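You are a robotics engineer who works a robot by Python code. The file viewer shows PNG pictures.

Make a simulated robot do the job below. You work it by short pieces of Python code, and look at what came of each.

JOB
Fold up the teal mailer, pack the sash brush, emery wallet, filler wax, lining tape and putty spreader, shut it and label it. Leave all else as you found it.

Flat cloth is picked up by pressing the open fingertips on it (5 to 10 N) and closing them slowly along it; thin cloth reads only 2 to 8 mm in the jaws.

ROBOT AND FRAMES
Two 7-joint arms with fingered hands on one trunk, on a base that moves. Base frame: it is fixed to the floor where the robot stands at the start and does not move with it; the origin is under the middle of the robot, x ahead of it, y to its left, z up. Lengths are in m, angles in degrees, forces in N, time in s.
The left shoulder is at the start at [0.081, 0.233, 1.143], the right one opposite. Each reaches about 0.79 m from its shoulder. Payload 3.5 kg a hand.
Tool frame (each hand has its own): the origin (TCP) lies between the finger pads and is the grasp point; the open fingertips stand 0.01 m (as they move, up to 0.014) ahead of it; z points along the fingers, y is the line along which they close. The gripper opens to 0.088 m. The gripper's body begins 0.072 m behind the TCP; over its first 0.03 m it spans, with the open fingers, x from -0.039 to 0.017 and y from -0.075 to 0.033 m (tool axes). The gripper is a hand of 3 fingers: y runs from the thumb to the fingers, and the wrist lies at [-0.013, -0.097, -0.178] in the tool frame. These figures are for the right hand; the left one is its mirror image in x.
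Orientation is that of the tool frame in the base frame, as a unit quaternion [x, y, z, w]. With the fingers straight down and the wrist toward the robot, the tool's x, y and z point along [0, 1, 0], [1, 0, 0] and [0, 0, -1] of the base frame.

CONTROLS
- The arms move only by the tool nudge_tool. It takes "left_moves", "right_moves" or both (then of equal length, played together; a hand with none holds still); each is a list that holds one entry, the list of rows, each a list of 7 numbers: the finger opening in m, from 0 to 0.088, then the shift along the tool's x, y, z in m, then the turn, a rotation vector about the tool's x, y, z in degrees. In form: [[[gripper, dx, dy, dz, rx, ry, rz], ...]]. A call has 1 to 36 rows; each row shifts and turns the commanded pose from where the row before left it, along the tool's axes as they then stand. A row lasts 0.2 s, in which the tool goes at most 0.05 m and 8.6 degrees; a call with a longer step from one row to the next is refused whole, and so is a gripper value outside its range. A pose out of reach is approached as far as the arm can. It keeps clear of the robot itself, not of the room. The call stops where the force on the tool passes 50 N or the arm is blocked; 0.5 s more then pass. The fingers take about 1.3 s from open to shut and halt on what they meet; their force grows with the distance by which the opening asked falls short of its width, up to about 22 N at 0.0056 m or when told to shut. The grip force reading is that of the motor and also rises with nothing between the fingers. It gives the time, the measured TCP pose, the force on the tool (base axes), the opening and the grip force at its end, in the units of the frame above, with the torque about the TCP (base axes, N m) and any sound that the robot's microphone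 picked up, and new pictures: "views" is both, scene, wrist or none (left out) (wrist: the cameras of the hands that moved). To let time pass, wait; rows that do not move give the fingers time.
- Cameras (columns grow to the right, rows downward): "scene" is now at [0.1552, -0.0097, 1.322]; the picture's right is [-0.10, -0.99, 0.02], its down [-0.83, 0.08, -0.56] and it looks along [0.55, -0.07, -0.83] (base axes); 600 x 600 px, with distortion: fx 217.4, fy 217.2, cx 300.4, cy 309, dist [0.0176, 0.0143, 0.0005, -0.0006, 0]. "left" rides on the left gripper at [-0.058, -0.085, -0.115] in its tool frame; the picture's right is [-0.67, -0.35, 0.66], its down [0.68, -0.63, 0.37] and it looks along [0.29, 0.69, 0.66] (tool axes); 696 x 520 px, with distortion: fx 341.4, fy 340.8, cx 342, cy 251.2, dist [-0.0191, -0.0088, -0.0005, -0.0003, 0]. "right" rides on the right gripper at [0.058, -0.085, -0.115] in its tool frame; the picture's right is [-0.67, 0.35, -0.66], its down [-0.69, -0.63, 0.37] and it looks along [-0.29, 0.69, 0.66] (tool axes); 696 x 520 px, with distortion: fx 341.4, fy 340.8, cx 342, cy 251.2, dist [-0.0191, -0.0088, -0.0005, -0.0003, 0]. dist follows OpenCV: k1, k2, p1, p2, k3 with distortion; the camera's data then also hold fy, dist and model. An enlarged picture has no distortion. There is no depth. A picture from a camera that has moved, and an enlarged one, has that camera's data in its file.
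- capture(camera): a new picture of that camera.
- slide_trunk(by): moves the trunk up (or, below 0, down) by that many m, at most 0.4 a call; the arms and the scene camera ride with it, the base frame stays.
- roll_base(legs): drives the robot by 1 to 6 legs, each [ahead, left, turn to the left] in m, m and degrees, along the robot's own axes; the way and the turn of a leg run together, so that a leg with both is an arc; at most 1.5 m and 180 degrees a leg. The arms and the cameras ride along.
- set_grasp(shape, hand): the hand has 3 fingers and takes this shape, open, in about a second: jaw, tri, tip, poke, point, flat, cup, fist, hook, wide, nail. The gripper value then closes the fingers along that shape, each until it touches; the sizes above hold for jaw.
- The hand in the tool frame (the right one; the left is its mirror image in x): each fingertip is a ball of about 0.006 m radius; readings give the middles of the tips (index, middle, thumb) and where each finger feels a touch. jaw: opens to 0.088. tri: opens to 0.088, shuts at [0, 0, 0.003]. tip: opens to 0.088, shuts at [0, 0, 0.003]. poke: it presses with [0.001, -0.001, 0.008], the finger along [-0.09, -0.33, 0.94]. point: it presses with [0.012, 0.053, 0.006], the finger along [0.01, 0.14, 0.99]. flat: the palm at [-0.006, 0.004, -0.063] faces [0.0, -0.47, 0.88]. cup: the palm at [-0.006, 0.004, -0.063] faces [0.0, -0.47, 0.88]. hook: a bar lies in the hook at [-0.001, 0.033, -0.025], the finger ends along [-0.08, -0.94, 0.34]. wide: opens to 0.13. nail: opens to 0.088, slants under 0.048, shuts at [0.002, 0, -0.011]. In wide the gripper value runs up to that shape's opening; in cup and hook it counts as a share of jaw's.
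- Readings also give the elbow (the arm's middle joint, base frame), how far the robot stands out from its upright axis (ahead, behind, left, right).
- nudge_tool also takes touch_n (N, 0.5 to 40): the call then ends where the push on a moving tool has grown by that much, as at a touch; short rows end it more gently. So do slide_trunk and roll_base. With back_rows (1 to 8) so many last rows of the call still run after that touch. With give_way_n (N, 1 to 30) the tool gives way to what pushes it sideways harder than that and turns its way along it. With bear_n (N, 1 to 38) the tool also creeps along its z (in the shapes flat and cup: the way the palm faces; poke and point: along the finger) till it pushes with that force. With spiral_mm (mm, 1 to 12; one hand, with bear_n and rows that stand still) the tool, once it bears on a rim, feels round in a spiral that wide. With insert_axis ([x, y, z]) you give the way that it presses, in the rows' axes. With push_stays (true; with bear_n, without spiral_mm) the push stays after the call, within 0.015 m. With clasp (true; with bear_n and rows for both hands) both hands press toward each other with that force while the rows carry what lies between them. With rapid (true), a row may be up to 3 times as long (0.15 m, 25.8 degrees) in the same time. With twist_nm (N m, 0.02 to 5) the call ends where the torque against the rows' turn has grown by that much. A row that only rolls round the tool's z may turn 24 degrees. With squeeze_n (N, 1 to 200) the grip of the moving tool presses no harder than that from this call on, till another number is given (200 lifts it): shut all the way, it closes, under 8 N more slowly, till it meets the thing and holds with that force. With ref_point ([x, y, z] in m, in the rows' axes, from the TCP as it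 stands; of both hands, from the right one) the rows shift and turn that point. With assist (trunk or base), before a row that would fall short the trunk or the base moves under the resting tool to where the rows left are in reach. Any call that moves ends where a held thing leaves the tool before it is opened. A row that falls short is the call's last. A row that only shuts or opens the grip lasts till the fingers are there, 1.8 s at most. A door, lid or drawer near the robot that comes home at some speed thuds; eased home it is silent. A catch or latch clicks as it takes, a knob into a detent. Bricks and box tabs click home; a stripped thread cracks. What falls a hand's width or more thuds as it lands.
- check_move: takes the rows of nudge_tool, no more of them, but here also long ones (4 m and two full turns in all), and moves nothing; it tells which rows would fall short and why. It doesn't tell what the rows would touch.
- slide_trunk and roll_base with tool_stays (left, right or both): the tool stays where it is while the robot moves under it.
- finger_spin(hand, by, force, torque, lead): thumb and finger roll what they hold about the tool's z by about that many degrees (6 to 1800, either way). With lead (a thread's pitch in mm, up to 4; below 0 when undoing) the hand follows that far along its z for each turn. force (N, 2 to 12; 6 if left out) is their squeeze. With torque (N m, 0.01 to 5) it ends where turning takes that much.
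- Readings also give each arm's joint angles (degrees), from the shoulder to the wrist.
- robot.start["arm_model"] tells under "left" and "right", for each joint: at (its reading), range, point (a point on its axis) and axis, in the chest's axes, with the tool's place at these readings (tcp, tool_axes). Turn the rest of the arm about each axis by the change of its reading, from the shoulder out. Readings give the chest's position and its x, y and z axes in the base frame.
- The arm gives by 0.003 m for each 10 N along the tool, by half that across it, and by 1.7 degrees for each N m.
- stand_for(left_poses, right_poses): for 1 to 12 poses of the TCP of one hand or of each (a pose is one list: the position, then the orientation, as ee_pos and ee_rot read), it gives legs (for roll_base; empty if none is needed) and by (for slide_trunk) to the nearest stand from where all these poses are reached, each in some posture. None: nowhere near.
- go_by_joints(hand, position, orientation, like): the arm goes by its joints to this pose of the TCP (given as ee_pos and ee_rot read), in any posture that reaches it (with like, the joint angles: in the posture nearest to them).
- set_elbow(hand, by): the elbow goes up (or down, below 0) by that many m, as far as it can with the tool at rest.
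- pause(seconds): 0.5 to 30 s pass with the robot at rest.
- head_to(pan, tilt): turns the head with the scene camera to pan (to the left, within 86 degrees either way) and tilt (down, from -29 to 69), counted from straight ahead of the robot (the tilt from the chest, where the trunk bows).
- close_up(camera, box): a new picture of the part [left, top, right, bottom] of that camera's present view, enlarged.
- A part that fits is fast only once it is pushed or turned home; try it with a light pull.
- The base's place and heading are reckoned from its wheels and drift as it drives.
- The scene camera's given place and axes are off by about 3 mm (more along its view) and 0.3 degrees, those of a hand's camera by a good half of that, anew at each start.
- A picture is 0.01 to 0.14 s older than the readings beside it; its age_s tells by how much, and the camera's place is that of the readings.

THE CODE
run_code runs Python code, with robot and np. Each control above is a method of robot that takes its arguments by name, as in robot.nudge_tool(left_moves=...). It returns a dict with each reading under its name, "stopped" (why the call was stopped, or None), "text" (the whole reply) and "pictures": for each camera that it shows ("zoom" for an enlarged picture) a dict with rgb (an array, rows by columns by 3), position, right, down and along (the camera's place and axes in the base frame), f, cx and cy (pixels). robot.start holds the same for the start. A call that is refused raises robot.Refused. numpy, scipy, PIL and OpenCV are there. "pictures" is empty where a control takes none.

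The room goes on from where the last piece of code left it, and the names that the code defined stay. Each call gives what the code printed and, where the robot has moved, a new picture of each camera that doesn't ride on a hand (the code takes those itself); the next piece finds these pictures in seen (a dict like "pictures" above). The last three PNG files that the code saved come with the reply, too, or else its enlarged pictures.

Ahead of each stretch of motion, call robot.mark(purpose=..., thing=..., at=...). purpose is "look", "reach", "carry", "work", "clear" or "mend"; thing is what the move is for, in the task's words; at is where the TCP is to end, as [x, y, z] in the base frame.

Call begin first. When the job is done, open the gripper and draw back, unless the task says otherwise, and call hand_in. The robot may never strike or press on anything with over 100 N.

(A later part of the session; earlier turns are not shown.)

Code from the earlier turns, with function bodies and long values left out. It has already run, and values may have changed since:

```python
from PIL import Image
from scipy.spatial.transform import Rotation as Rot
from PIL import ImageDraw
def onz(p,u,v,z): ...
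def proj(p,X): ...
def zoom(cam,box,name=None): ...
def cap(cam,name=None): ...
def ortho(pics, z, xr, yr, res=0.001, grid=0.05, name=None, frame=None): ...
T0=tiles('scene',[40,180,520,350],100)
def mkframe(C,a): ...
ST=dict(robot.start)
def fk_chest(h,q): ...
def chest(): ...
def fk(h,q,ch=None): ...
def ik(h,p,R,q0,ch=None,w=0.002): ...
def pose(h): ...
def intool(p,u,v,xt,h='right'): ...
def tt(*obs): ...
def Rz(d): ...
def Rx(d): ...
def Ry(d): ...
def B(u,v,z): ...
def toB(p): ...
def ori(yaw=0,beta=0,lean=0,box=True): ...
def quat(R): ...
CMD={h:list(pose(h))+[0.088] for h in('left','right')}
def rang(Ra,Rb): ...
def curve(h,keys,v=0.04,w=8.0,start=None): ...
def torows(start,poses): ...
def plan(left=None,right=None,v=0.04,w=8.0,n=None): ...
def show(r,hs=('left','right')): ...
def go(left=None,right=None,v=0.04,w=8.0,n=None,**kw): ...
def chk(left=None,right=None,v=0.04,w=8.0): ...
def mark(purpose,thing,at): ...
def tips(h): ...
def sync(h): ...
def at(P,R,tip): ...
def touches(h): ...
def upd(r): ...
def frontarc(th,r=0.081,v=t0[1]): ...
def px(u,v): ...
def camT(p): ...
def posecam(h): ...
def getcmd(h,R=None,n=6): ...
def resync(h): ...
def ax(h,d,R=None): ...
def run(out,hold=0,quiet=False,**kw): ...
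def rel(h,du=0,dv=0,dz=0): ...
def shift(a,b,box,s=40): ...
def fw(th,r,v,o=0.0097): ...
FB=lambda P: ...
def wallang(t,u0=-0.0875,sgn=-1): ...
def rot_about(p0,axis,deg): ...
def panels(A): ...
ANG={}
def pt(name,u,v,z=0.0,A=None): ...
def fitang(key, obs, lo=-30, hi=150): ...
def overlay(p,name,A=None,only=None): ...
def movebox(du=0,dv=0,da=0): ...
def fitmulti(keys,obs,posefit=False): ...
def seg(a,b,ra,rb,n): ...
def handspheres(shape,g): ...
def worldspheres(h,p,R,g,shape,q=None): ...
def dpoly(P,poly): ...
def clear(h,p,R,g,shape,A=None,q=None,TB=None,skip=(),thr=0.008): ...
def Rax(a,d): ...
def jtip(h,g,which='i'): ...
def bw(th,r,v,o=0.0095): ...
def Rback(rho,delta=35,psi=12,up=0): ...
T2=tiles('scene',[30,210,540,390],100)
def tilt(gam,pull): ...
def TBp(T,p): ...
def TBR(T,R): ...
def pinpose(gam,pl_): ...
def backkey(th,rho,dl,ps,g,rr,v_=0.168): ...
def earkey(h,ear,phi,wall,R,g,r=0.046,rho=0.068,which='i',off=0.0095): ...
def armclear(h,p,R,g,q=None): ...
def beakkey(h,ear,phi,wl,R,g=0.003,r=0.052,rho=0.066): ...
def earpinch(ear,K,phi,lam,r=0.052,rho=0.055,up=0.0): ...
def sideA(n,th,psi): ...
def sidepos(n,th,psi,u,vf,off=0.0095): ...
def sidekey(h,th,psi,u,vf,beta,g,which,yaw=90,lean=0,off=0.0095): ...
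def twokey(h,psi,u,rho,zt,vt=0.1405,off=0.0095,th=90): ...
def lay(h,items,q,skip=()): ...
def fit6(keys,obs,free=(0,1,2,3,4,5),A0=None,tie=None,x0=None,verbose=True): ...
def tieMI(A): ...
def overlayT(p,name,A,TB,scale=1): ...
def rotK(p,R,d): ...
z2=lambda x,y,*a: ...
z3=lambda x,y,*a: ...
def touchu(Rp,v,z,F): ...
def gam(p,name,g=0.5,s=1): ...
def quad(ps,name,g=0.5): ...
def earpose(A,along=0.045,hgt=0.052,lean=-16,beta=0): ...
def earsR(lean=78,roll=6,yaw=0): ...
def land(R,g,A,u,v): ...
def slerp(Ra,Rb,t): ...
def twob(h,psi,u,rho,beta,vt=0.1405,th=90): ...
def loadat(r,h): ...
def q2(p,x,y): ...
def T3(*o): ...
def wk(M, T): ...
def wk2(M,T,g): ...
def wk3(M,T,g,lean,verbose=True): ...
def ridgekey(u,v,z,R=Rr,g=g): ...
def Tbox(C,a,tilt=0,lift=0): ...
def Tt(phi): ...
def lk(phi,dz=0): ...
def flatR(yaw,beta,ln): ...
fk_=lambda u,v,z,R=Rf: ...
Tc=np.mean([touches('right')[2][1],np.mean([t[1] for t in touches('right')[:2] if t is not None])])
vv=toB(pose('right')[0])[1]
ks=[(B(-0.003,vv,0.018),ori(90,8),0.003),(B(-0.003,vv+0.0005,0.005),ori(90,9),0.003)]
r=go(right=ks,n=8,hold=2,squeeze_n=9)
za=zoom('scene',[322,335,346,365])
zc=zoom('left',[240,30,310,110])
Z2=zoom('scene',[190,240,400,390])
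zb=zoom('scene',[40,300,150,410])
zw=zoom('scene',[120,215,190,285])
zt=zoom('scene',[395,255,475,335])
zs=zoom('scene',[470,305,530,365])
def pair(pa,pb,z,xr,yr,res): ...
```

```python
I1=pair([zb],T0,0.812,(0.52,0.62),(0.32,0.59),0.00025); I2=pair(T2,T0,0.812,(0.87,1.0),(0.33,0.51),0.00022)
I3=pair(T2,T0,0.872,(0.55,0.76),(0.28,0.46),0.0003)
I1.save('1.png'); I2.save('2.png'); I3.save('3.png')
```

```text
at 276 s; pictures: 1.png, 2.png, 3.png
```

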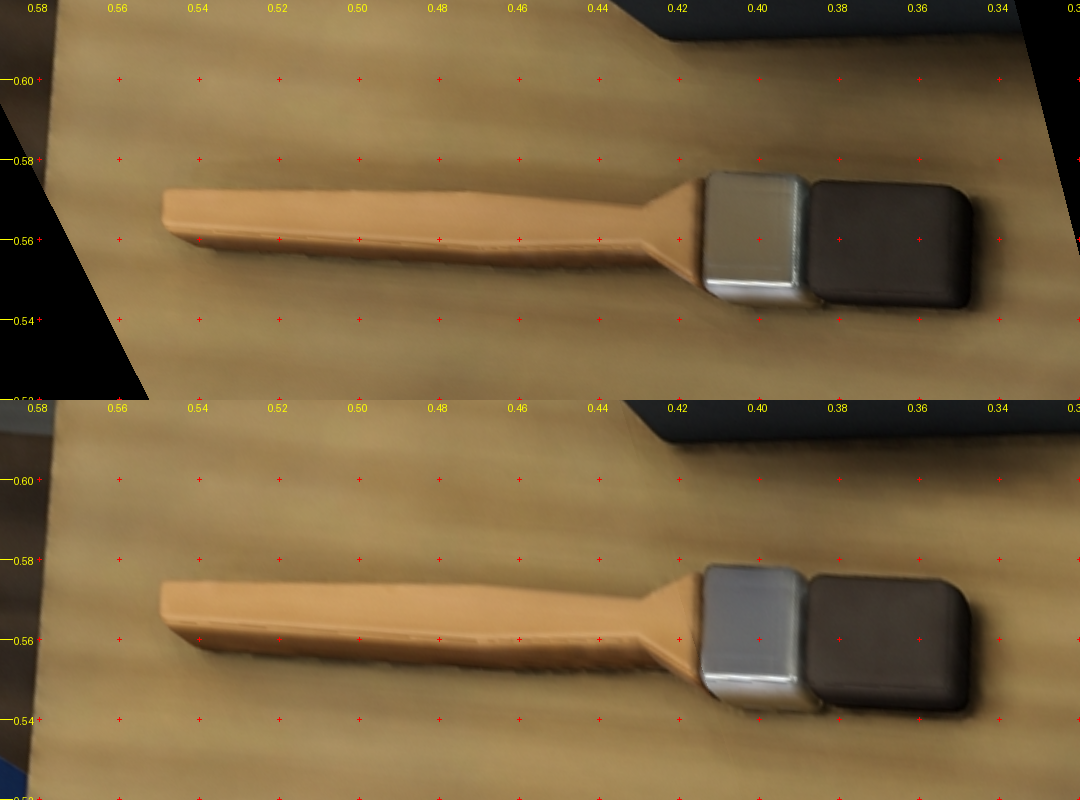

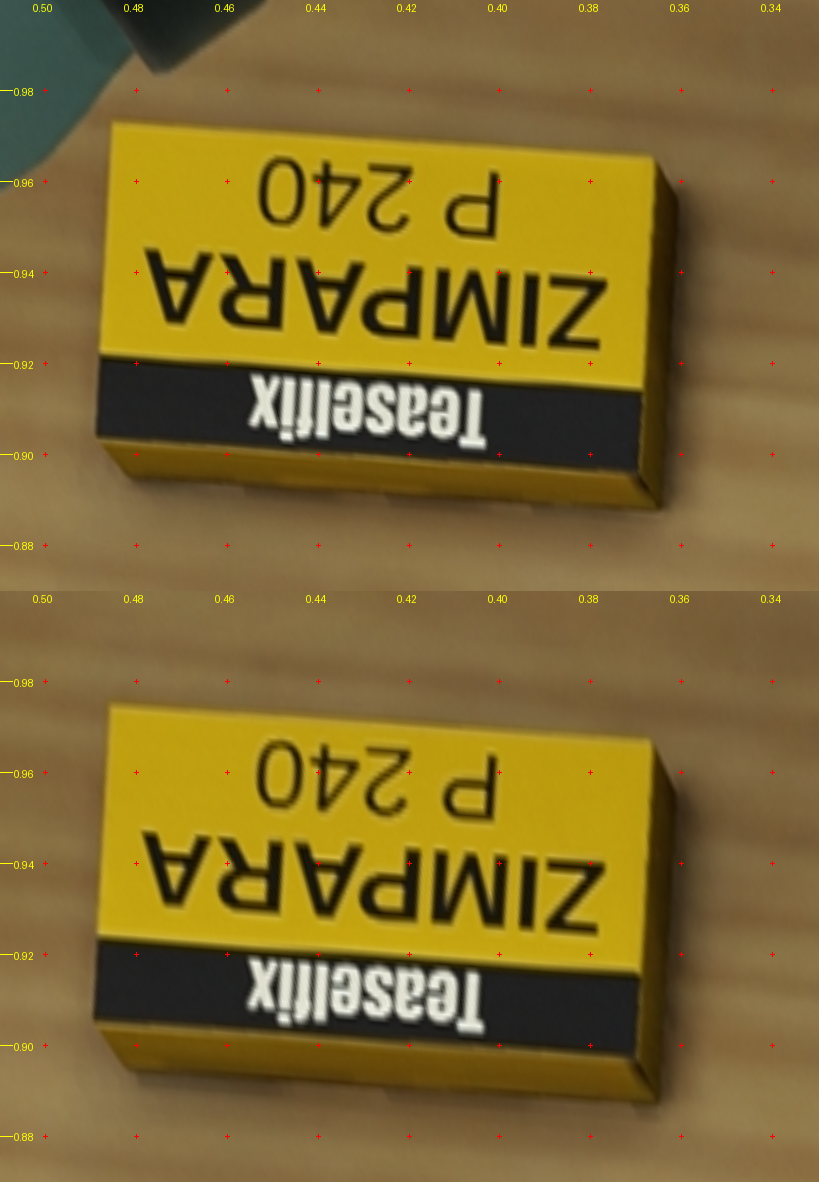

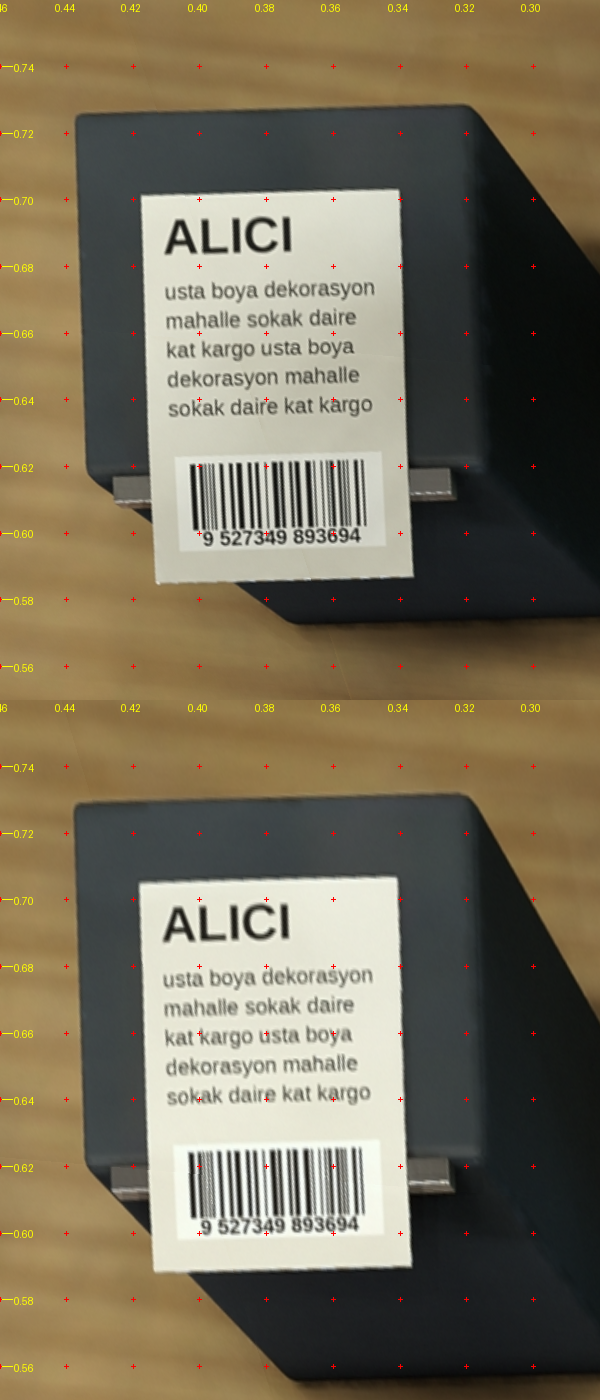

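```python
Q=lambda R:Rot.from_matrix(R).as_quat().tolist()
Wc=np.array([0.9407,0.4318,0.807]); 
for be in (0,4):
    Rw=ori(-3.6,be,0,False)
    r_=robot.stand_for(left_poses=[Wc.tolist()+Q(Rw),(Wc+[0,0,0.06]).tolist()+Q(Rw)]); print(r_['text'])
    r_=robot.stand_for(left_poses=[Wc.tolist()+Q(Rw),B(0.03,0.04,0.01).tolist()+Q(ori(0)),B(0.03,0.04,0.13).tolist()+Q(ori(0))]); print(r_['text'])
print(ST['stands out'] if 'stands out' in ST else [k for k in ST])
pl=cap('left'); pr=cap('right'); ps=cap('scene'); gam(pl,'pl.png',0.5,2)
print(robot.start['arm_model']['left']['slides'])
```

```text
legs: [[0.15, 0.075, 0.0]]
by: -0.1
legs: [[0.15, 0.075, 0.0]]
by: -0.1
legs: [[0.15, 0.0, 0.0]]
by: -0.1
legs: [[0.15, 0.075, 0.0]]
by: -0.1
[0.54, 0.246, 0.489, 0.492]
[False, False, False, False, False, False, False]
at 276 s; pictures: scene, pl.png
```

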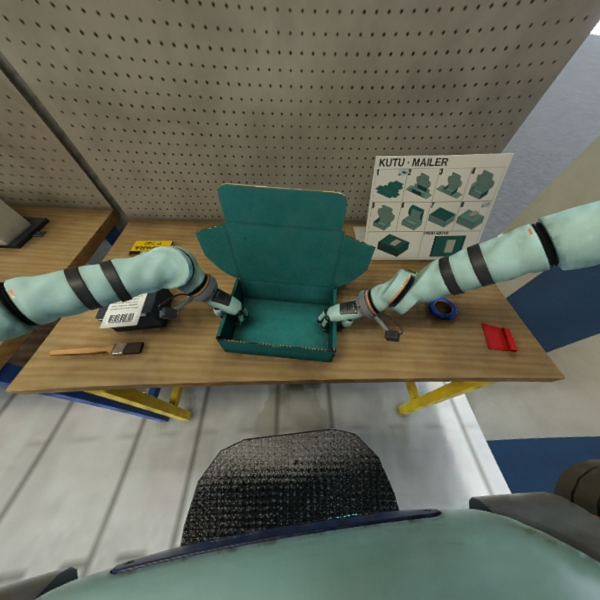

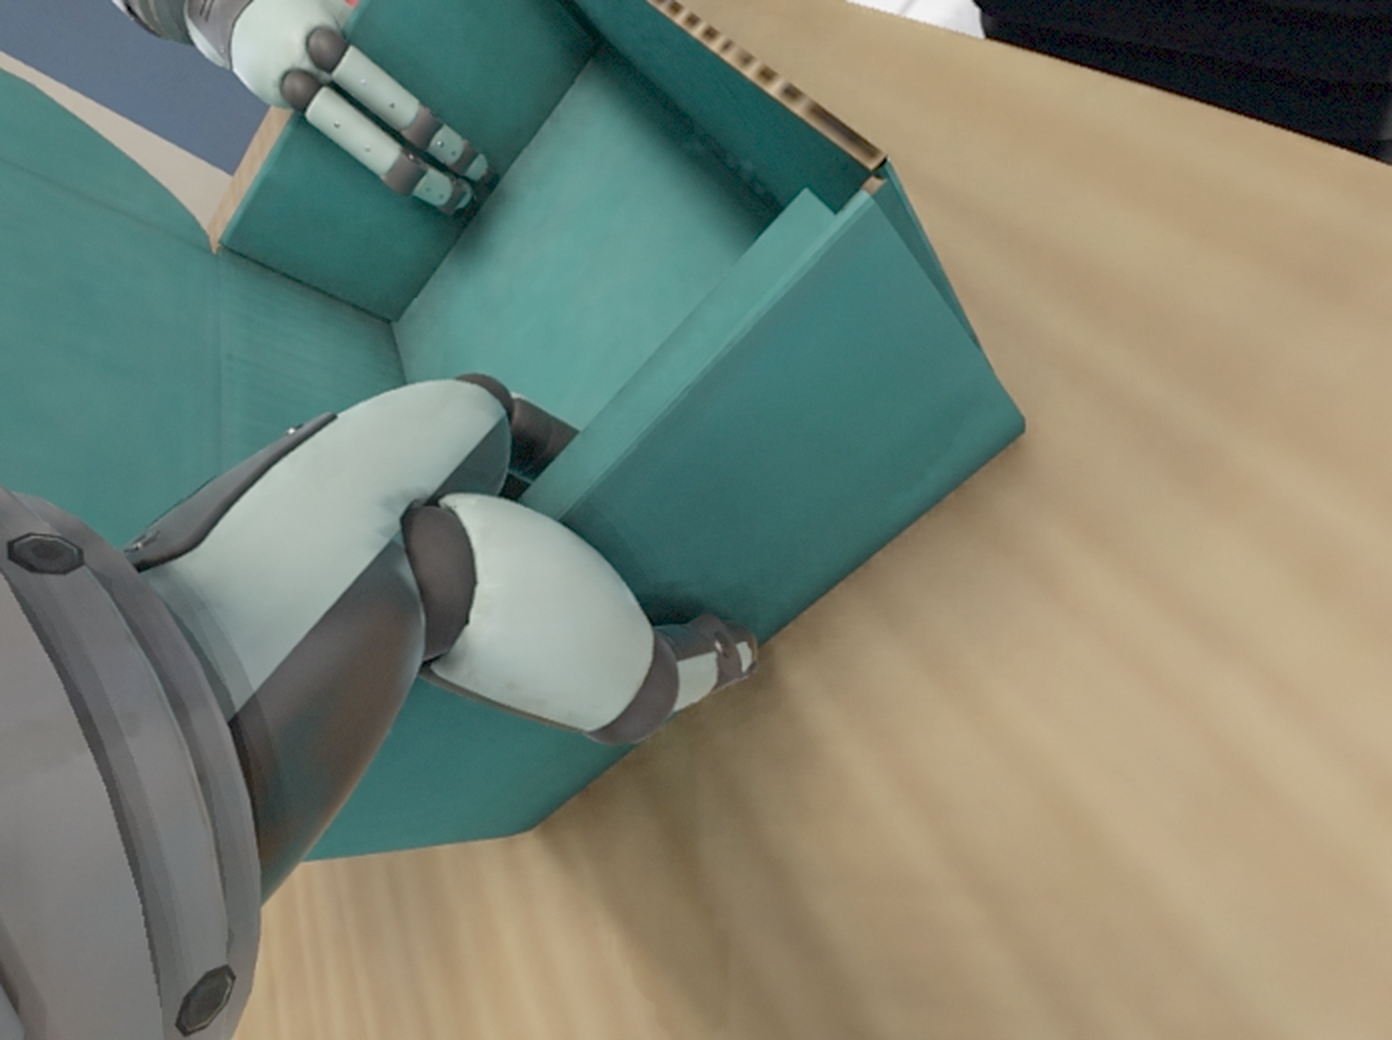

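```python
def mark3(p,name,lines,s=2,g=0.4):
    I=gam(p,name,g,s); D=ImageDraw.Draw(I)
    for P,col in lines:
        P=np.array(P); Qd=P-np.array(p['position']); c=Qd@np.array(p['along'])/np.linalg.norm(Qd,axis=1)
        Uv=(proj(p,P)+0.5)*s-0.5
        for i in range(len(P)-1):
            if c[i]>0.45 and c[i+1]>0.45: D.line([tuple(Uv[i]),tuple(Uv[i+1])],fill=col,width=1)
    I.save(name)
lines=[(np.linspace([x,0,0.3],[x,0,1.0],30),c) for x,c in((0.25,(255,0,0)),(0.30,(0,255,0)),(0.35,(255,255,0)),(0.40,(0,255,255)))]+[(np.linspace([0.2,0,z],[0.45,0,z],20),(255,0,255)) for z in(0.5,0.6,0.7,0.8)]
mark3(pr,'pr.png',lines); mark3(pl,'pl.png',lines)
print(pr['position'],pl['position'])
```

```text
[ 0.4843 -0.2121  0.9207] [0.5565 0.2088 0.9468]
at 276 s; pictures: pr.png, pl.png
```

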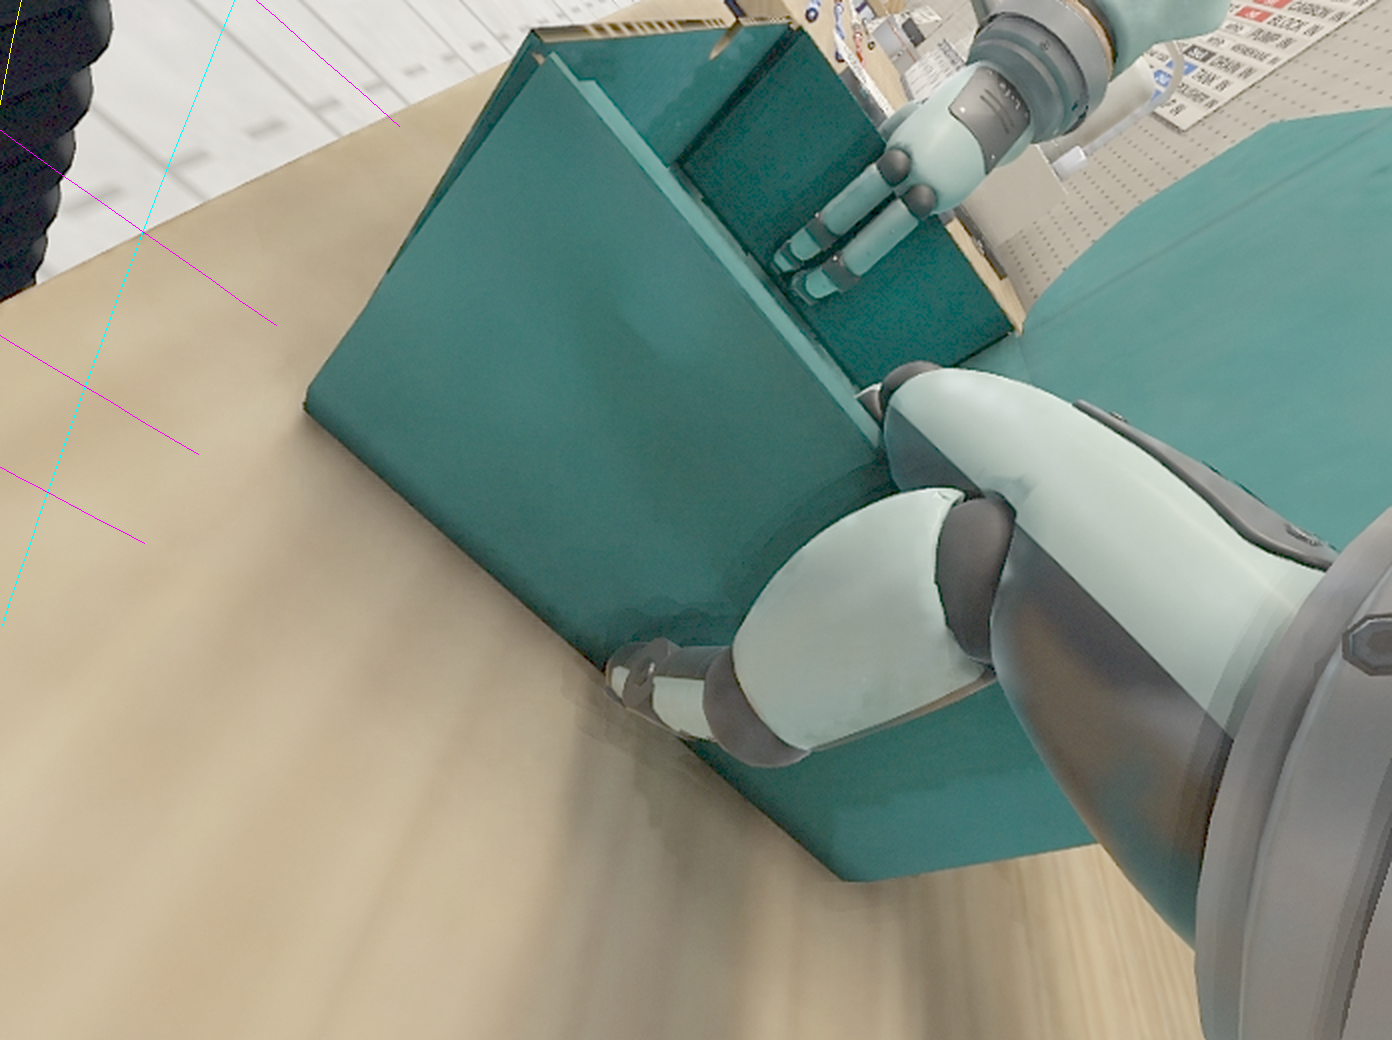

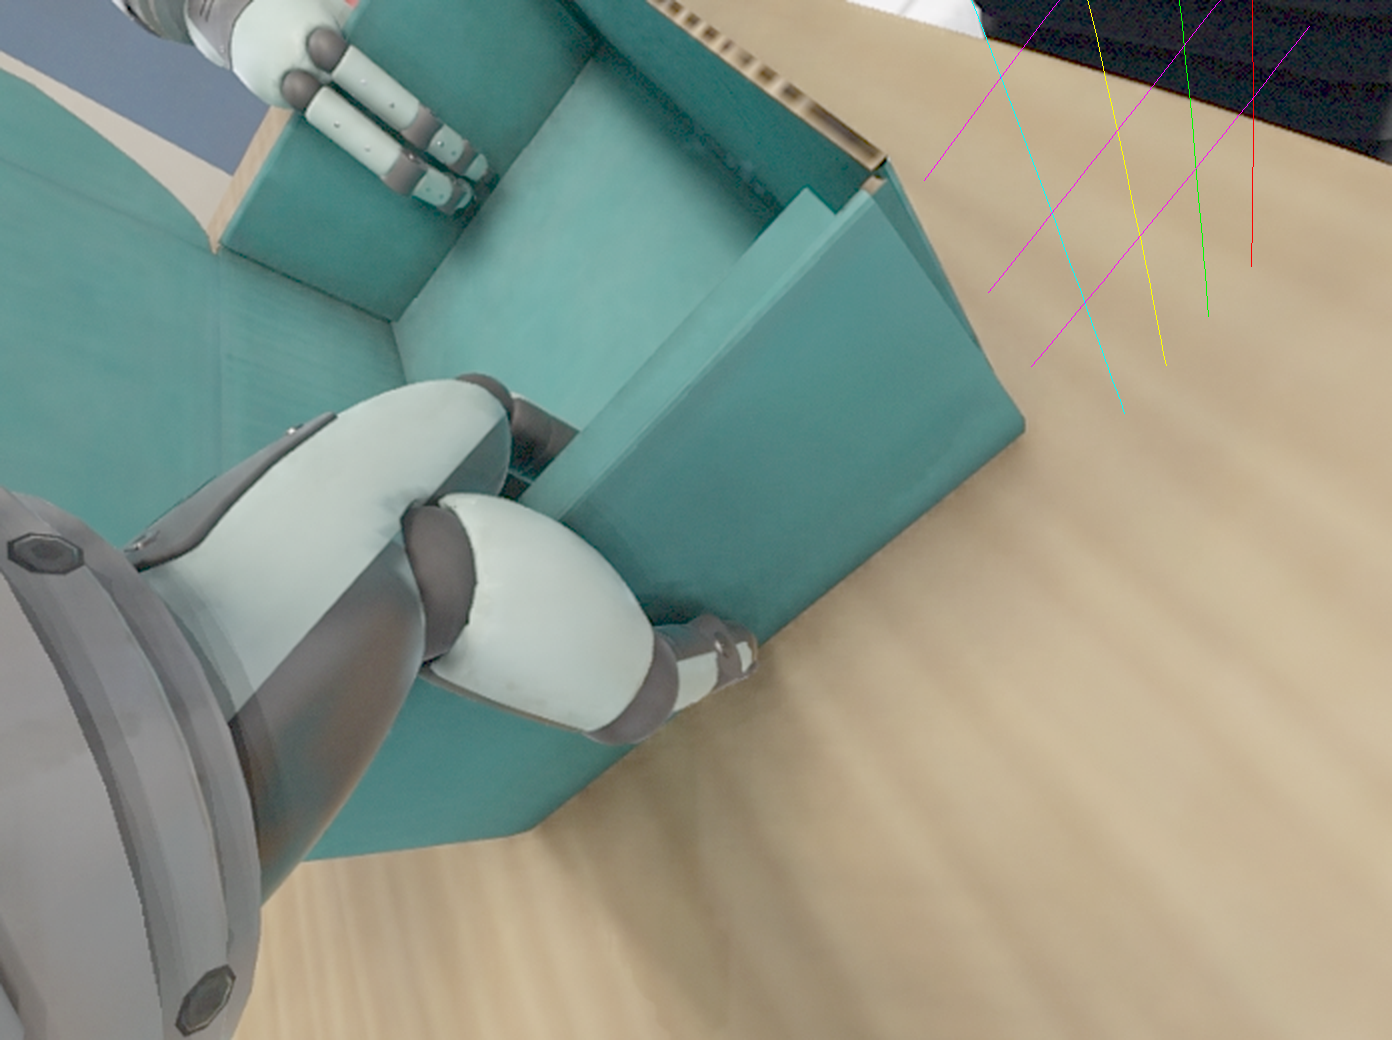

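```python
def reach(h,keys):
    out=plan(**{h:keys},v=0.045); o=out[h]; st=int(np.ceil(len(o)/36))
    t=robot.check_move(**{h+'_moves':[torows(CMD[h],o[::-1][::st][::-1])]})['text']
    return t.split('\n')[0][:260]
R0=np.array([0.1436,0,0])
for dx,dy,da in((0.07,0.15,0),(0.07,0.2,0),(0.05,0.12,-15),(0.05,0.2,-15),(0.06,0.1,-10),(0.04,0.16,-20)):
    Rr_=Rz(da); tf=lambda p:Rr_.T@(np.array(p)-R0-[dx,dy,0])+R0
    Rw=Rr_.T@ori(-3.6,0,0,False)
    w=tf(Wc)+Rw@[0.013,-0.097,-0.178]
    print(dx,dy,da,round(np.linalg.norm(w-[0.221,0.235,1.143]),3),reach('left',[(np.array([0.6,0.2,0.97]),ori(-40,0,0,False),0.05),(tf([0.8,0.43,0.95]),Rw,0.08),(tf(Wc+[0,0,0.05]),Rw,0.08),(tf(Wc),Rw,0.08)]))
ps=cap('scene')
print([onz(ps,*u,0).round(2) for u in((188,417),(168,418),(402,412))])
```

```text
0.07 0.15 0 0.58 every row is in reach
0.07 0.2 0 0.576 every row is in reach
0.05 0.12 -15 0.553 every row is in reach
0.05 0.2 -15 0.541 every row is in reach
0.06 0.1 -10 0.563 every row is in reach
0.04 0.16 -20 0.541 every row is in reach
[array([0.54, 0.55, 0.  ]), array([0.54, 0.66, 0.  ]), array([ 0.44, -0.61,  0.  ])]
at 276 s; pictures: scene
```

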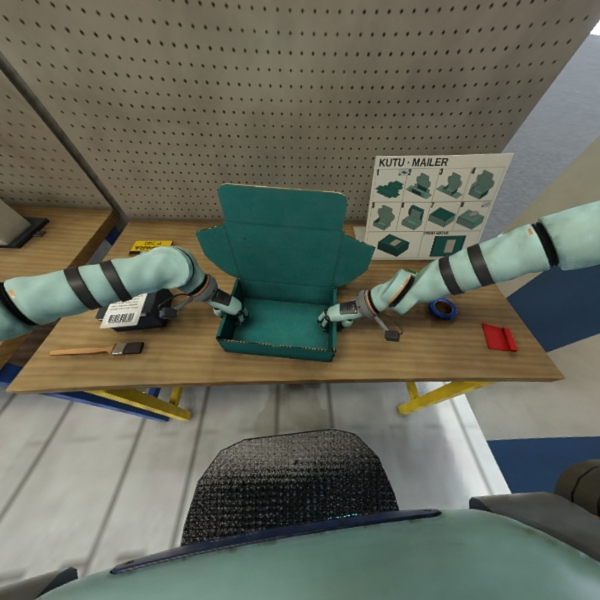

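```python
up=np.array([0,0,1.0])
pL,RL,_=CMD['left']; pR,RR,_=CMD['right']; pRa=pose('right')[0]
Bg=np.array([0.5652,0.452,0.8065]); Rb=ori(-1.6,0,0,False)
kl=[(pL+up*0.003,RL,0.034),(pL+up*0.045,ori(-90,-2),0.036),(pL+up*0.10+[-0.005,0.005,0],ori(-85,0),0.036),(np.array([0.565,0.27,0.945]),ori(-50,0,0,False),0.036),(np.array([0.552,0.43,0.92]),ori(-8,0,0,False),0.034),(Bg+[-0.002,0.002,0.055],Rb,0.034)]
kr=[(pRa+up*0.002,RR,0.034),(pRa+up*0.05,ori(90,5),0.036),(pRa+up*0.105+[0,-0.005,0],ori(84,3),0.04),(np.array([0.60,-0.25,0.945]),ori(35,0,0,False),0.055),(np.array([0.69,-0.355,0.93]),ori(-20,0,0,False),0.066)]
def seq(h,keys,ns):
    c0=CMD[h]; out=[]
    for ks,n in zip(keys,ns):
        out+=plan(**{h:ks},n=n)[h]; CMD[h]=list(out[-1])
    CMD[h]=c0; return out
ol=seq('left',[kl[:1],kl[1:]],[3,18]); orr=seq('right',[kr[:1],kr[1:]],[3,18]); print(len(ol),len(orr))
def pathclear(h,o,shape='jaw',thr=0.01,A=None,skip=(),step=1):
    q=np.array(ST[h+'_joint angles'])
    for i,(p,R,g) in enumerate(o):
        q,e1,e2=ik(h,p,R,q)
        if i%step==0:
            c=clear(h,p,R,g,shape,A=A,q=q,thr=thr,skip=skip)
            if c or e1>0.003: print(h,i,p.round(3),c[:4],round(e1,4))
    print(h,'q end',q.round())
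pathclear('left',ol,thr=0.006); pathclear('right',orr,thr=0.006)
print(robot.check_move(left_moves=[torows(CMD['left'],ol)],right_moves=[torows(CMD['right'],orr)])['text'][:300])
```

```text
21 21
left 0 [0.608 0.132 0.82 ] [(0.0, 'tprox', 'OL'), (0.8, 'tprox', 'ML'), (1.0, 'itip', 'IL'), (1.1, 'mtip', 'IL')] 0.0
left 1 [0.608 0.132 0.821] [(0.9, 'tprox', 'OL'), (1.5, 'tprox', 'ML'), (4.7, 'palm', 'IL'), (4.7, 'palm', 'ML')] 0.0
left 2 [0.608 0.132 0.822] [(1.8, 'tprox', 'OL'), (2.3, 'tprox', 'ML'), (5.4, 'palm', 'IL'), (5.4, 'palm', 'ML')] 0.0
left q end [ 52. 110. -76. 118.  63. -25.  57.]
right 0 [ 0.561 -0.125  0.812] [(-9.4, 'palm', 'IR'), (-9.1, 'palm', 'MR'), (-8.0, 'palm', 'OR'), (0.4, 'mtip', 'base')] 0.0
right 1 [ 0.561 -0.124  0.816] [(-6.3, 'palm', 'MR'), (-6.1, 'palm', 'IR'), (-3.9, 'palm', 'OR'), (2.2, 'iprox', 'IR')] 0.0
right 2 [ 0.561 -0.124  0.82 ] [(-2.9, 'palm', 'MR'), (-2.2, 'palm', 'IR'), (0.1, 'palm', 'OR'), (3.2, 'iprox', 'IR')] 0.0
right 10 [ 0.589 -0.225  0.944] [(4.5, 'mmid', 'WR')] 0.0042
right 11 [ 0.598 -0.245  0.945] [] 0.0065
right 12 [ 0.606 -0.261  0.945] [] 0.0094
right 13 [ 0.614 -0.276  0.945] [] 0.0124
right 14 [ 0.624 -0.29   0.944] [] 0.0154
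right 15 [ 0.633 -0.303  0.944] [] 0.0186
right 16 [ 0.644 -0.316  0.942] [] 0.0219
right 17 [ 0.655 -0.327  0.94 ] [] 0.0253
right 18 [ 0.666 -0.338  0.938] [] 0.0287
right 19 [ 0.678 -0.347  0.934] [] 0.0321
right 20 [ 0.69  -0.355  0.93 ] [] 0.0353
right q end [ 122.   76. -147.   89.  -33.   17.  172.]
right hand would fall short: row 10, 11, 12, 13, 14, 15, 16, 17, 18, 19, 20, 21 (row 10: joint 3, 7 at its end (1 is at the shoulder); short by 0.026 m and 7.0 degrees; another posture of the arm reaches the last pose; with assist the robot looks for a place from which the rows are in reach)
left fi
at 276 s; pictures: scene
```

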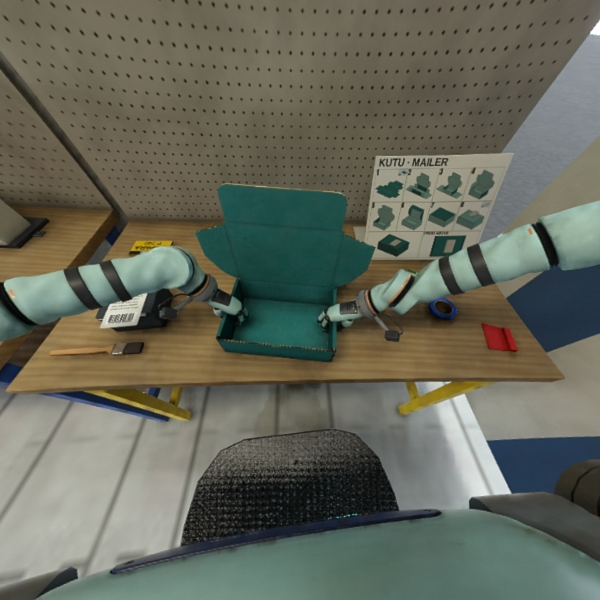

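```python
def qpath(h,o,q=None):
    q=np.array(ST[h+'_joint angles']) if q is None else q; Qs=[]; em=0
    for p,R,g in o:
        q,e1,e2=ik(h,p,R,q); Qs.append(q); em=max(em,e1)
    return np.array(Qs),em
for b1,b2,b3 in((-8,-12,-8),(-5,-20,-15),(0,-10,-20)):
    kr=[(pRa+up*0.002,RR,0.034),(pRa+up*0.05,ori(90,2),0.036),(pRa+up*0.108+[-0.005,-0.01,0],ori(88,b1),0.04),(np.array([0.555,-0.2,0.95]),ori(62,b2,0,False),0.045),(np.array([0.60,-0.29,0.945]),ori(22,b3,0,False),0.055),(np.array([0.68,-0.355,0.93]),ori(-20,0,0,False),0.066)]
    orr=seq('right',[kr[:1],kr[1:]],[3,18]); Qs,em=qpath('right',orr); print(len(orr),round(em,4),Qs[::4].round().tolist())
    print(robot.check_move(right_moves=[torows(CMD['right'],orr)])['text'][:200])
```

```text
21 0.0366 [[99.0, 63.0, -125.0, 113.0, 17.0, 9.0, 55.0], [129.0, 55.0, -145.0, 119.0, 21.0, 11.0, 67.0], [142.0, 73.0, -147.0, 125.0, -67.0, 27.0, 158.0], [138.0, 84.0, -147.0, 118.0, -74.0, 31.0, 172.0], [132.0, 83.0, -147.0, 104.0, -60.0, 29.0, 172.0], [122.0, 78.0, -147.0, 91.0, -34.0, 16.0, 172.0]]
right hand would fall short: row 18, 19, 20, 21 (row 18: joint 5, 7 at its end (1 is at the shoulder); short by 0.01 m and 5.0 degrees; another posture of the arm reaches the last pose; with assist th
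21 0.0366 [[99.0, 63.0, -125.0, 113.0, 17.0, 9.0, 55.0], [130.0, 56.0, -145.0, 120.0, 21.0, 11.0, 68.0], [143.0, 63.0, -147.0, 121.0, -61.0, 32.0, 154.0], [139.0, 77.0, -147.0, 116.0, -73.0, 37.0, 172.0], [132.0, 80.0, -147.0, 102.0, -61.0, 35.0, 172.0], [122.0, 78.0, -147.0, 91.0, -34.0, 16.0, 172.0]]
right hand would fall short: row 12, 13, 14, 15, 16, 17, 18, 19, 20, 21 (row 12: joint 3, 7 at its end (1 is at the shoulder); short by 0.008 m and 4.0 degrees; another posture of the arm reaches the 
21 0.0366 [[99.0, 63.0, -125.0, 113.0, 17.0, 9.0, 55.0], [128.0, 58.0, -143.0, 120.0, 20.0, 11.0, 66.0], [141.0, 73.0, -147.0, 125.0, -65.0, 26.0, 156.0], [139.0, 76.0, -147.0, 114.0, -71.0, 39.0, 172.0], [132.0, 77.0, -147.0, 99.0, -60.0, 39.0, 172.0], [122.0, 78.0, -147.0, 91.0, -34.0, 16.0, 172.0]]
right hand would fall short: row 12, 13, 14, 15, 16, 17, 18, 19, 20, 21 (row 12: joint 3, 7 at its end (1 is at the shoulder); short by 0.007 m and 4.0 degrees; another posture of the arm reaches the
at 276 s; pictures: scene
```

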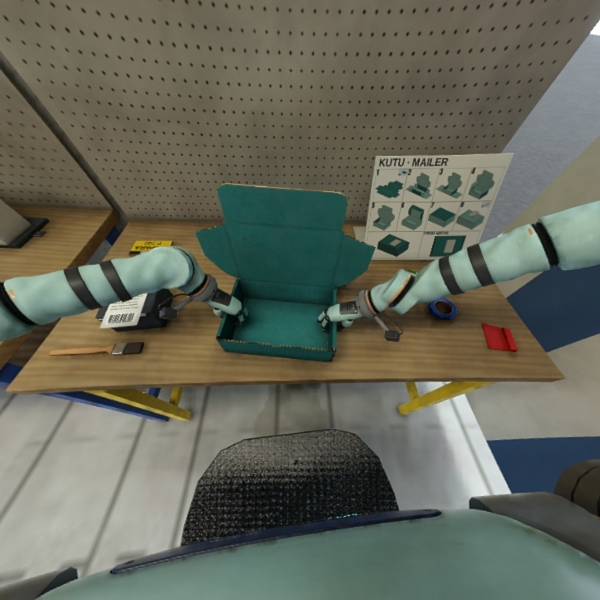

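```python
kr=[(pRa+up*0.002,RR,0.034),(pRa+up*0.05,ori(90,9),0.036),(pRa+up*0.108+[-0.003,-0.012,0],ori(90,12),0.045),(np.array([0.55,-0.21,0.945]),ori(78,14,0,False),0.06),(np.array([0.56,-0.27,0.95]),ori(76,14,0,False),0.066)]
orr=seq('right',[kr[:1],kr[1:]],[3,10]); Qs,em=qpath('right',orr); print(Qs[-1].round(),em); pathclear('right',orr,thr=0.008)
print(robot.check_move(right_moves=[torows(CMD['right'],orr)])['text'][:100])
pW,RW=np.array([0.68,-0.355,0.93]),ori(-20,0,0,False)
for q0 in ([50,85,-65,100,65,-40,70],[70,80,-90,100,60,-30,80]):
    qW,e1,e2=ik('right',pW,RW,np.array(q0,float)); print(qW.round(),e1)
    for s in np.linspace(0,1,9):
        q=Qs[-1]+(qW-Qs[-1])*s; p,R,_=fk('right',q); print('  ',p.round(3),R[:,2].round(2),clear('right',p,R,0.066,'jaw',q=q,thr=0.03)[:2])
```

```text
[ 130.   93. -147.  113.  -17.   44.   68.] 1.1221811295841078e-07
right 0 [ 0.561 -0.125  0.812] [(-9.4, 'palm', 'IR'), (-9.1, 'palm', 'MR'), (-8.0, 'palm', 'OR'), (0.4, 'mtip', 'base')] 0.0
right 1 [ 0.561 -0.124  0.816] [(-6.3, 'palm', 'MR'), (-6.1, 'palm', 'IR'), (-3.9, 'palm', 'OR'), (2.2, 'iprox', 'IR')] 0.0
right 2 [ 0.561 -0.124  0.82 ] [(-2.9, 'palm', 'MR'), (-2.2, 'palm', 'IR'), (0.1, 'palm', 'OR'), (3.2, 'iprox', 'IR')] 0.0
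right q end [ 130.   93. -147.  113.  -17.   44.   68.]
every row is in reach
right fingertips at the last pose, as now bent (base frame): [[0.557, -0.262, 
[ 69.  85. -64. 111.  78. -78.  95.] 1.9024467499366806e-07
   [ 0.56 -0.27  0.95] [ 0.06  0.23 -0.97] []
   [ 0.613 -0.257  0.961] [ 0.2   0.25 -0.95] [(13.1, 'itip', 'WR'), (13.3, 'mtip', 'WR')]
   [ 0.659 -0.254  0.971] [ 0.31  0.23 -0.92] [(27.3, 'iprox', 'WR'), (27.7, 'imid', 'WR')]
   [ 0.695 -0.261  0.978] [ 0.37  0.19 -0.91] []
   [ 0.719 -0.277  0.978] [ 0.39  0.14 -0.91] []
   [ 0.729 -0.297  0.971] [ 0.36  0.08 -0.93] []
   [ 0.725 -0.318  0.959] [ 0.27  0.03 -0.96] []
   [ 0.708 -0.338  0.944] [ 0.15  0.01 -0.99] []
   [ 0.68  -0.355  0.93 ] [ 0.  0. -1.] []
[ 88.  87. -88. 111.  76. -69.  97.] 1.7197869826921618e-07
   [ 0.56 -0.27  0.95] [ 0.06  0.23 -0.97] []
   [ 0.608 -0.261  0.96 ] [ 0.18  0.25 -0.95] [(18.7, 'mtip', 'WR'), (19.6, 'itip', 'WR')]
   [ 0.65  -0.262  0.969] [ 0.27  0.24 -0.93] [(29.2, 'imid', 'WR')]
   [ 0.684 -0.272  0.975] [ 0.33  0.2  -0.92] []
   [ 0.706 -0.288  0.975] [ 0.35  0.15 -0.93] []
   [ 0.717 -0.307  0.969] [ 0.32  0.09 -0.94] []
   [ 0.716 -0.326  0.957] [ 0.25  0.05 -0.97] []
   [ 0.703 -0.343  0.944] [ 0.14  0.02 -0.99] []
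   [ 0.68  -0.355  0.93 ] [ 0.  0. -1.] []
at 276 s; pictures: scene
```

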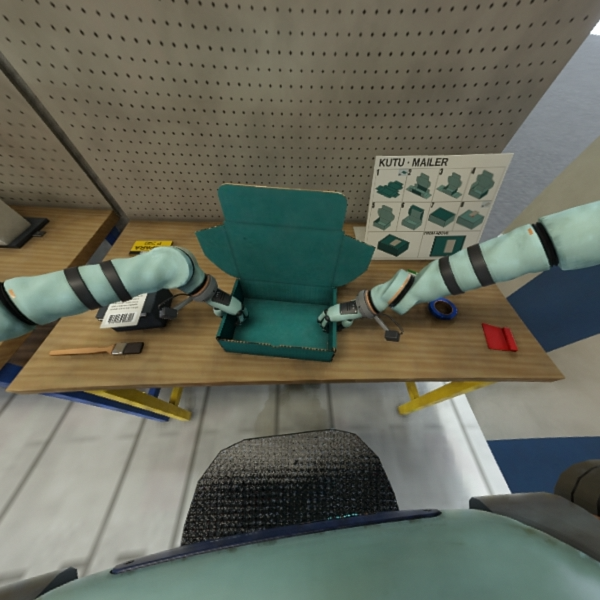

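```python
kr[3]=(np.array([0.548,-0.22,0.945]),ori(78,14,0,False),0.06); kr[4]=(np.array([0.56,-0.335,0.94]),ori(74,14,0,False),0.066)
orr=seq('right',[kr[:1],kr[1:]],[3,13]); orr+=[orr[-1]]*(len(ol)-len(orr))
print(robot.check_move(left_moves=[torows(CMD['left'],ol)],right_moves=[torows(CMD['right'],orr)])['text'][:60])
mark('reach','sash brush',Bg)
r=run({'left':ol,'right':orr},squeeze_n=200)
pl=cap('left'); Z2=zoom('scene',[190,240,400,390]); gam(Z2,'z2.png',0.6,2); gam(pl,'pl.png',0.8,2)
```

```text
every row is in reach
left fingertips at the last pose, as n
  left err mm [-0.8  1.7 -2.1] cmd-target [ 0.2  0.4 -1.4] deg 0.5
  right err mm [0.2 0.9 0.4] cmd-target [ 0.2 -0.1  0.4] deg 0.19
t 281.2 stopped: None
  left pos [0.5627, 0.4558, 0.8594] box [-0.1156  0.44    0.0564] F [ 0.3 -0.   0.7] gap 0.0342 gf 0.0 q [51.8, 110.9, -76.4, 118.1, 64.7, -22.7, 54.7] elb [0.2439, 0.5271, 1.2127]
  right pos [0.5604, -0.3342, 0.9404] box [ 0.0367 -0.3351  0.1374] F [ 0.7  0.5 -0.3] gap 0.0665 gf 0.1 q [116.7, 102.5, -132.2, 107.1, -30.0, 54.7, 68.2] elb [0.2849, -0.5146, 1.2299]
  > left joints allow a turn about the tool's z of: [0.0, -80.0]
  > right joints allow a turn about the tool's z of: [30.0, -300.0]
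at 281 s; pictures: scene, z2.png, pl.png
```

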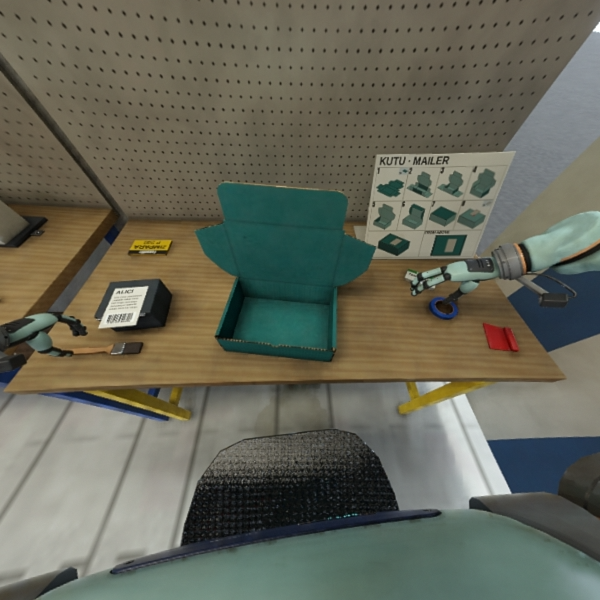

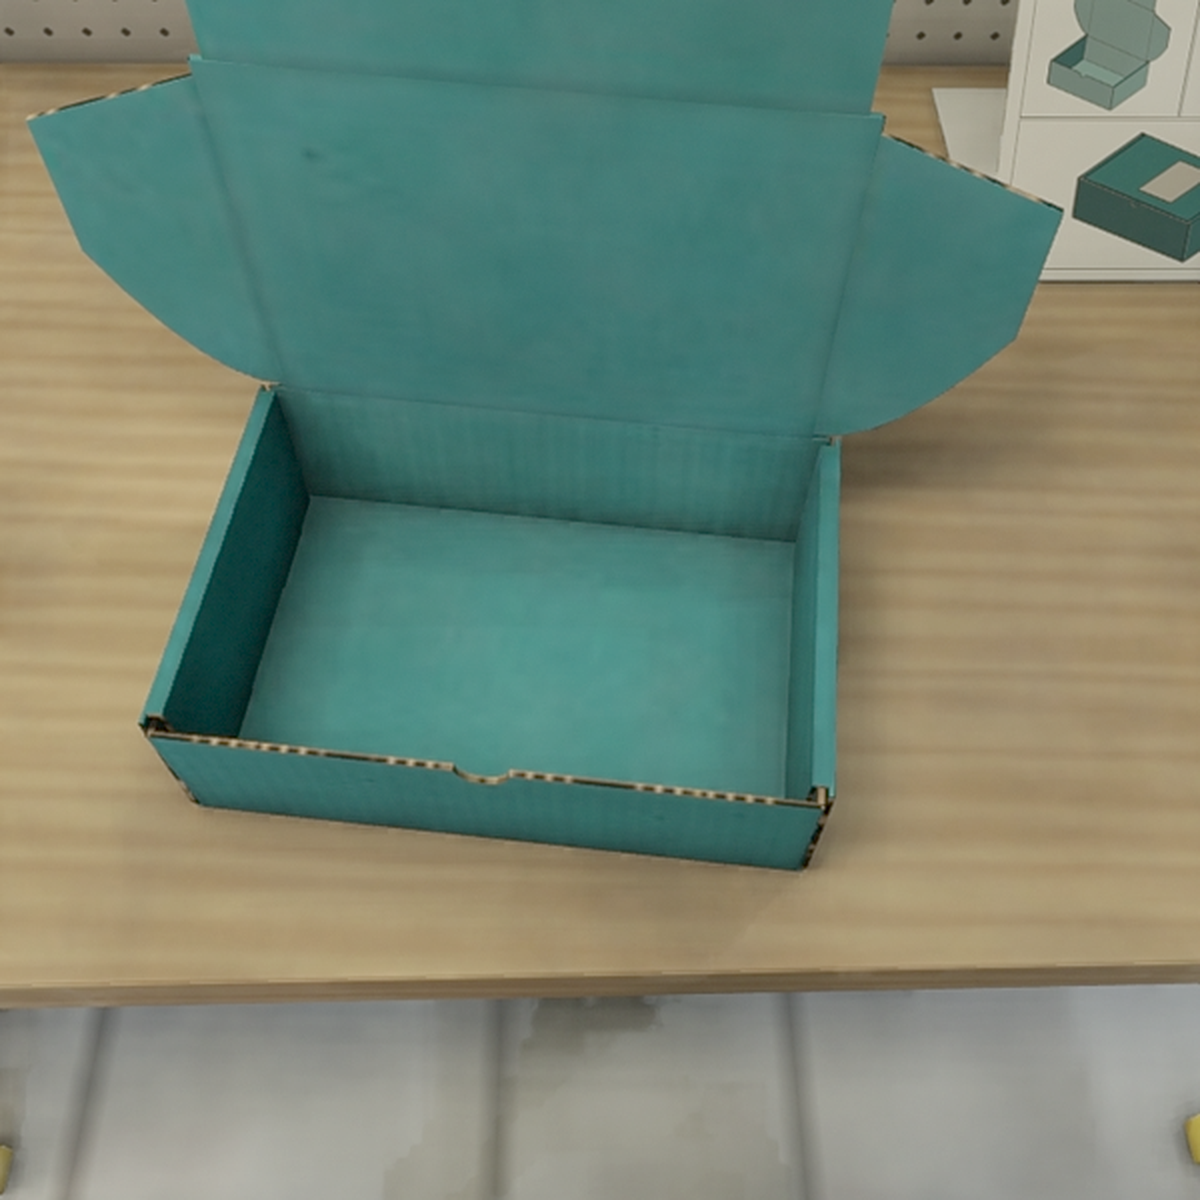

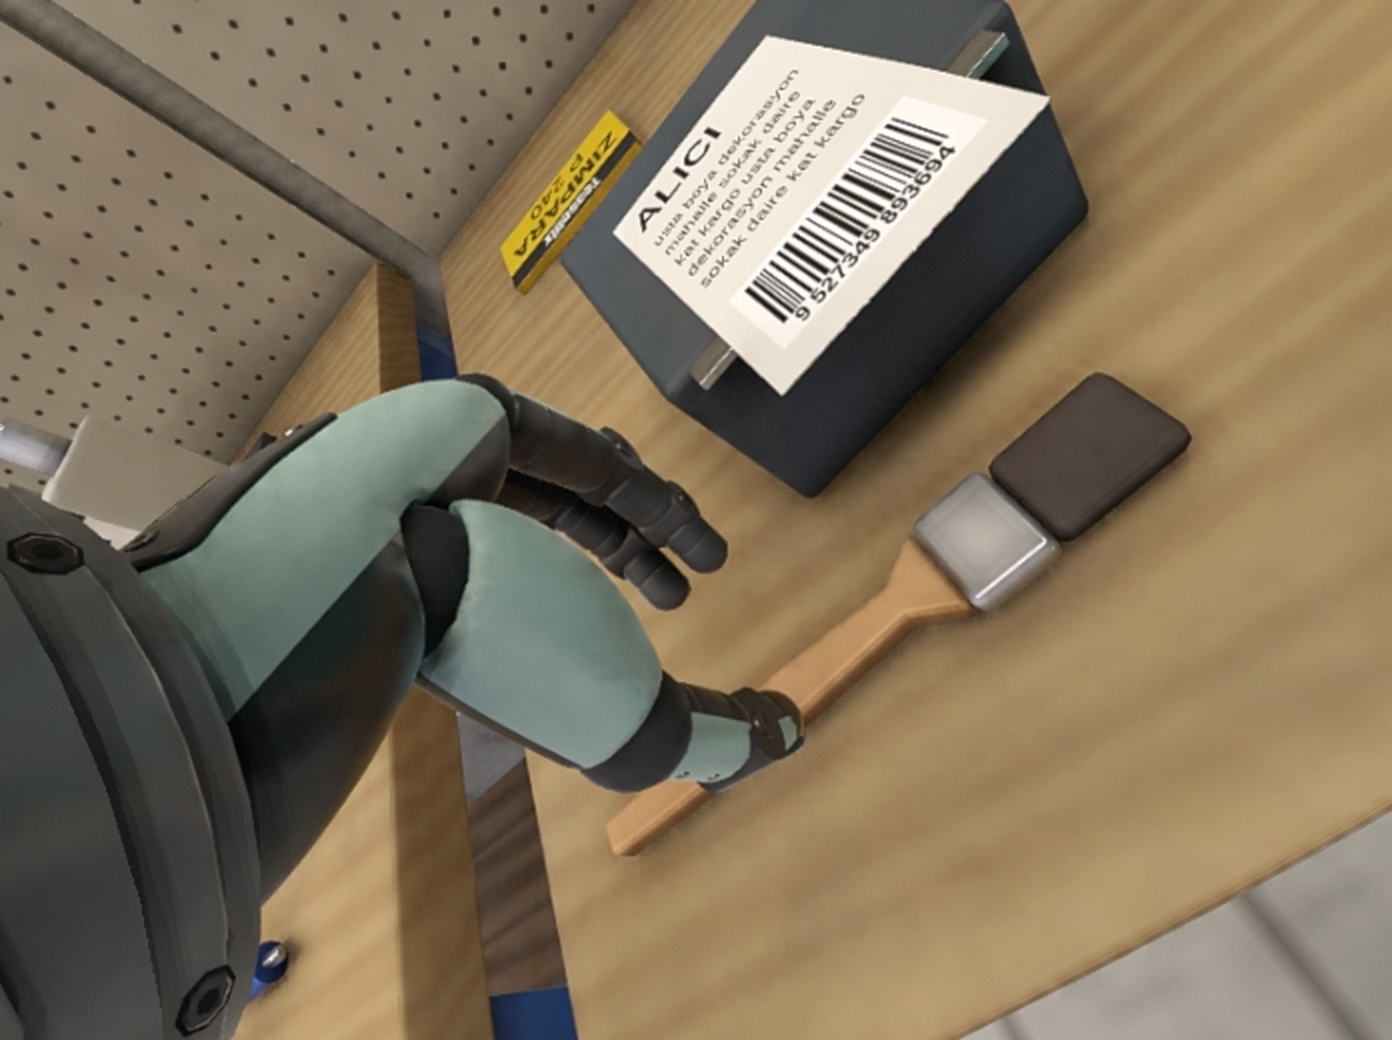

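```python
obs=[z2(199,803,'F',-0.0875,0.13,-0.003),z2(822,804,'F',-0.168,-0.13,-0.0015),z2(149,733,'F',-0.168,0.13,-0.0015),z2(829,437,'K',0.168,-0.13),z2(794,542,'K',0.089,-0.125),z2(310,495,'K',0.089,0.125),z2(802,868,'F',-0.0875,-0.13,-0.003),
 z2(190,58,'lid',0.338,0.122),z2(882,115,'lid',0.338,-0.122),z2(1061,210,'WR',0.307,-0.194),z2(28,120,'WL',0.307,0.194)]
A,TB=fit6(['F','K','lid','WR','WL'],obs,free=(0,1,5))
ANG.update({k:float(A[k]) for k in('F','K','lid','WR','WL')}); movebox(TB[0,3],TB[1,3],np.degrees(np.arctan2(TB[1,0],TB[0,0])))
PLlab=pl; zl=zoom('scene',[85,270,175,360]); gam(zl,'zl.png',0.8,2)
I=pair([pl],[zl],0.811,(0.53,0.61),(0.33,0.57),0.00022); I.save('1.png')
```

```text
{'F': 86.7, 'K': 88.5, 'lid': 0.8, 'WR': 2.8, 'WL': 0.3} pose mm/deg [ 2.5  0.1  0.   0.   0.  -0.6] 
res [[3.1, 2.4], [-0.1, -0.2], [-0.4, -0.0], [0.1, -0.0], [1.1, -1.6], [1.8, -1.2], [-3.2, 1.5], [-0.5, 0.1], [-0.8, -0.5], [1.0, -0.0], [-1.8, -0.8]]
box {'C': array([0.5924, 0.0012, 0.803 ]), 'a': np.float64(-11.885182631281879)}
at 281 s; pictures: a_.png, b_.png, 1.png
```

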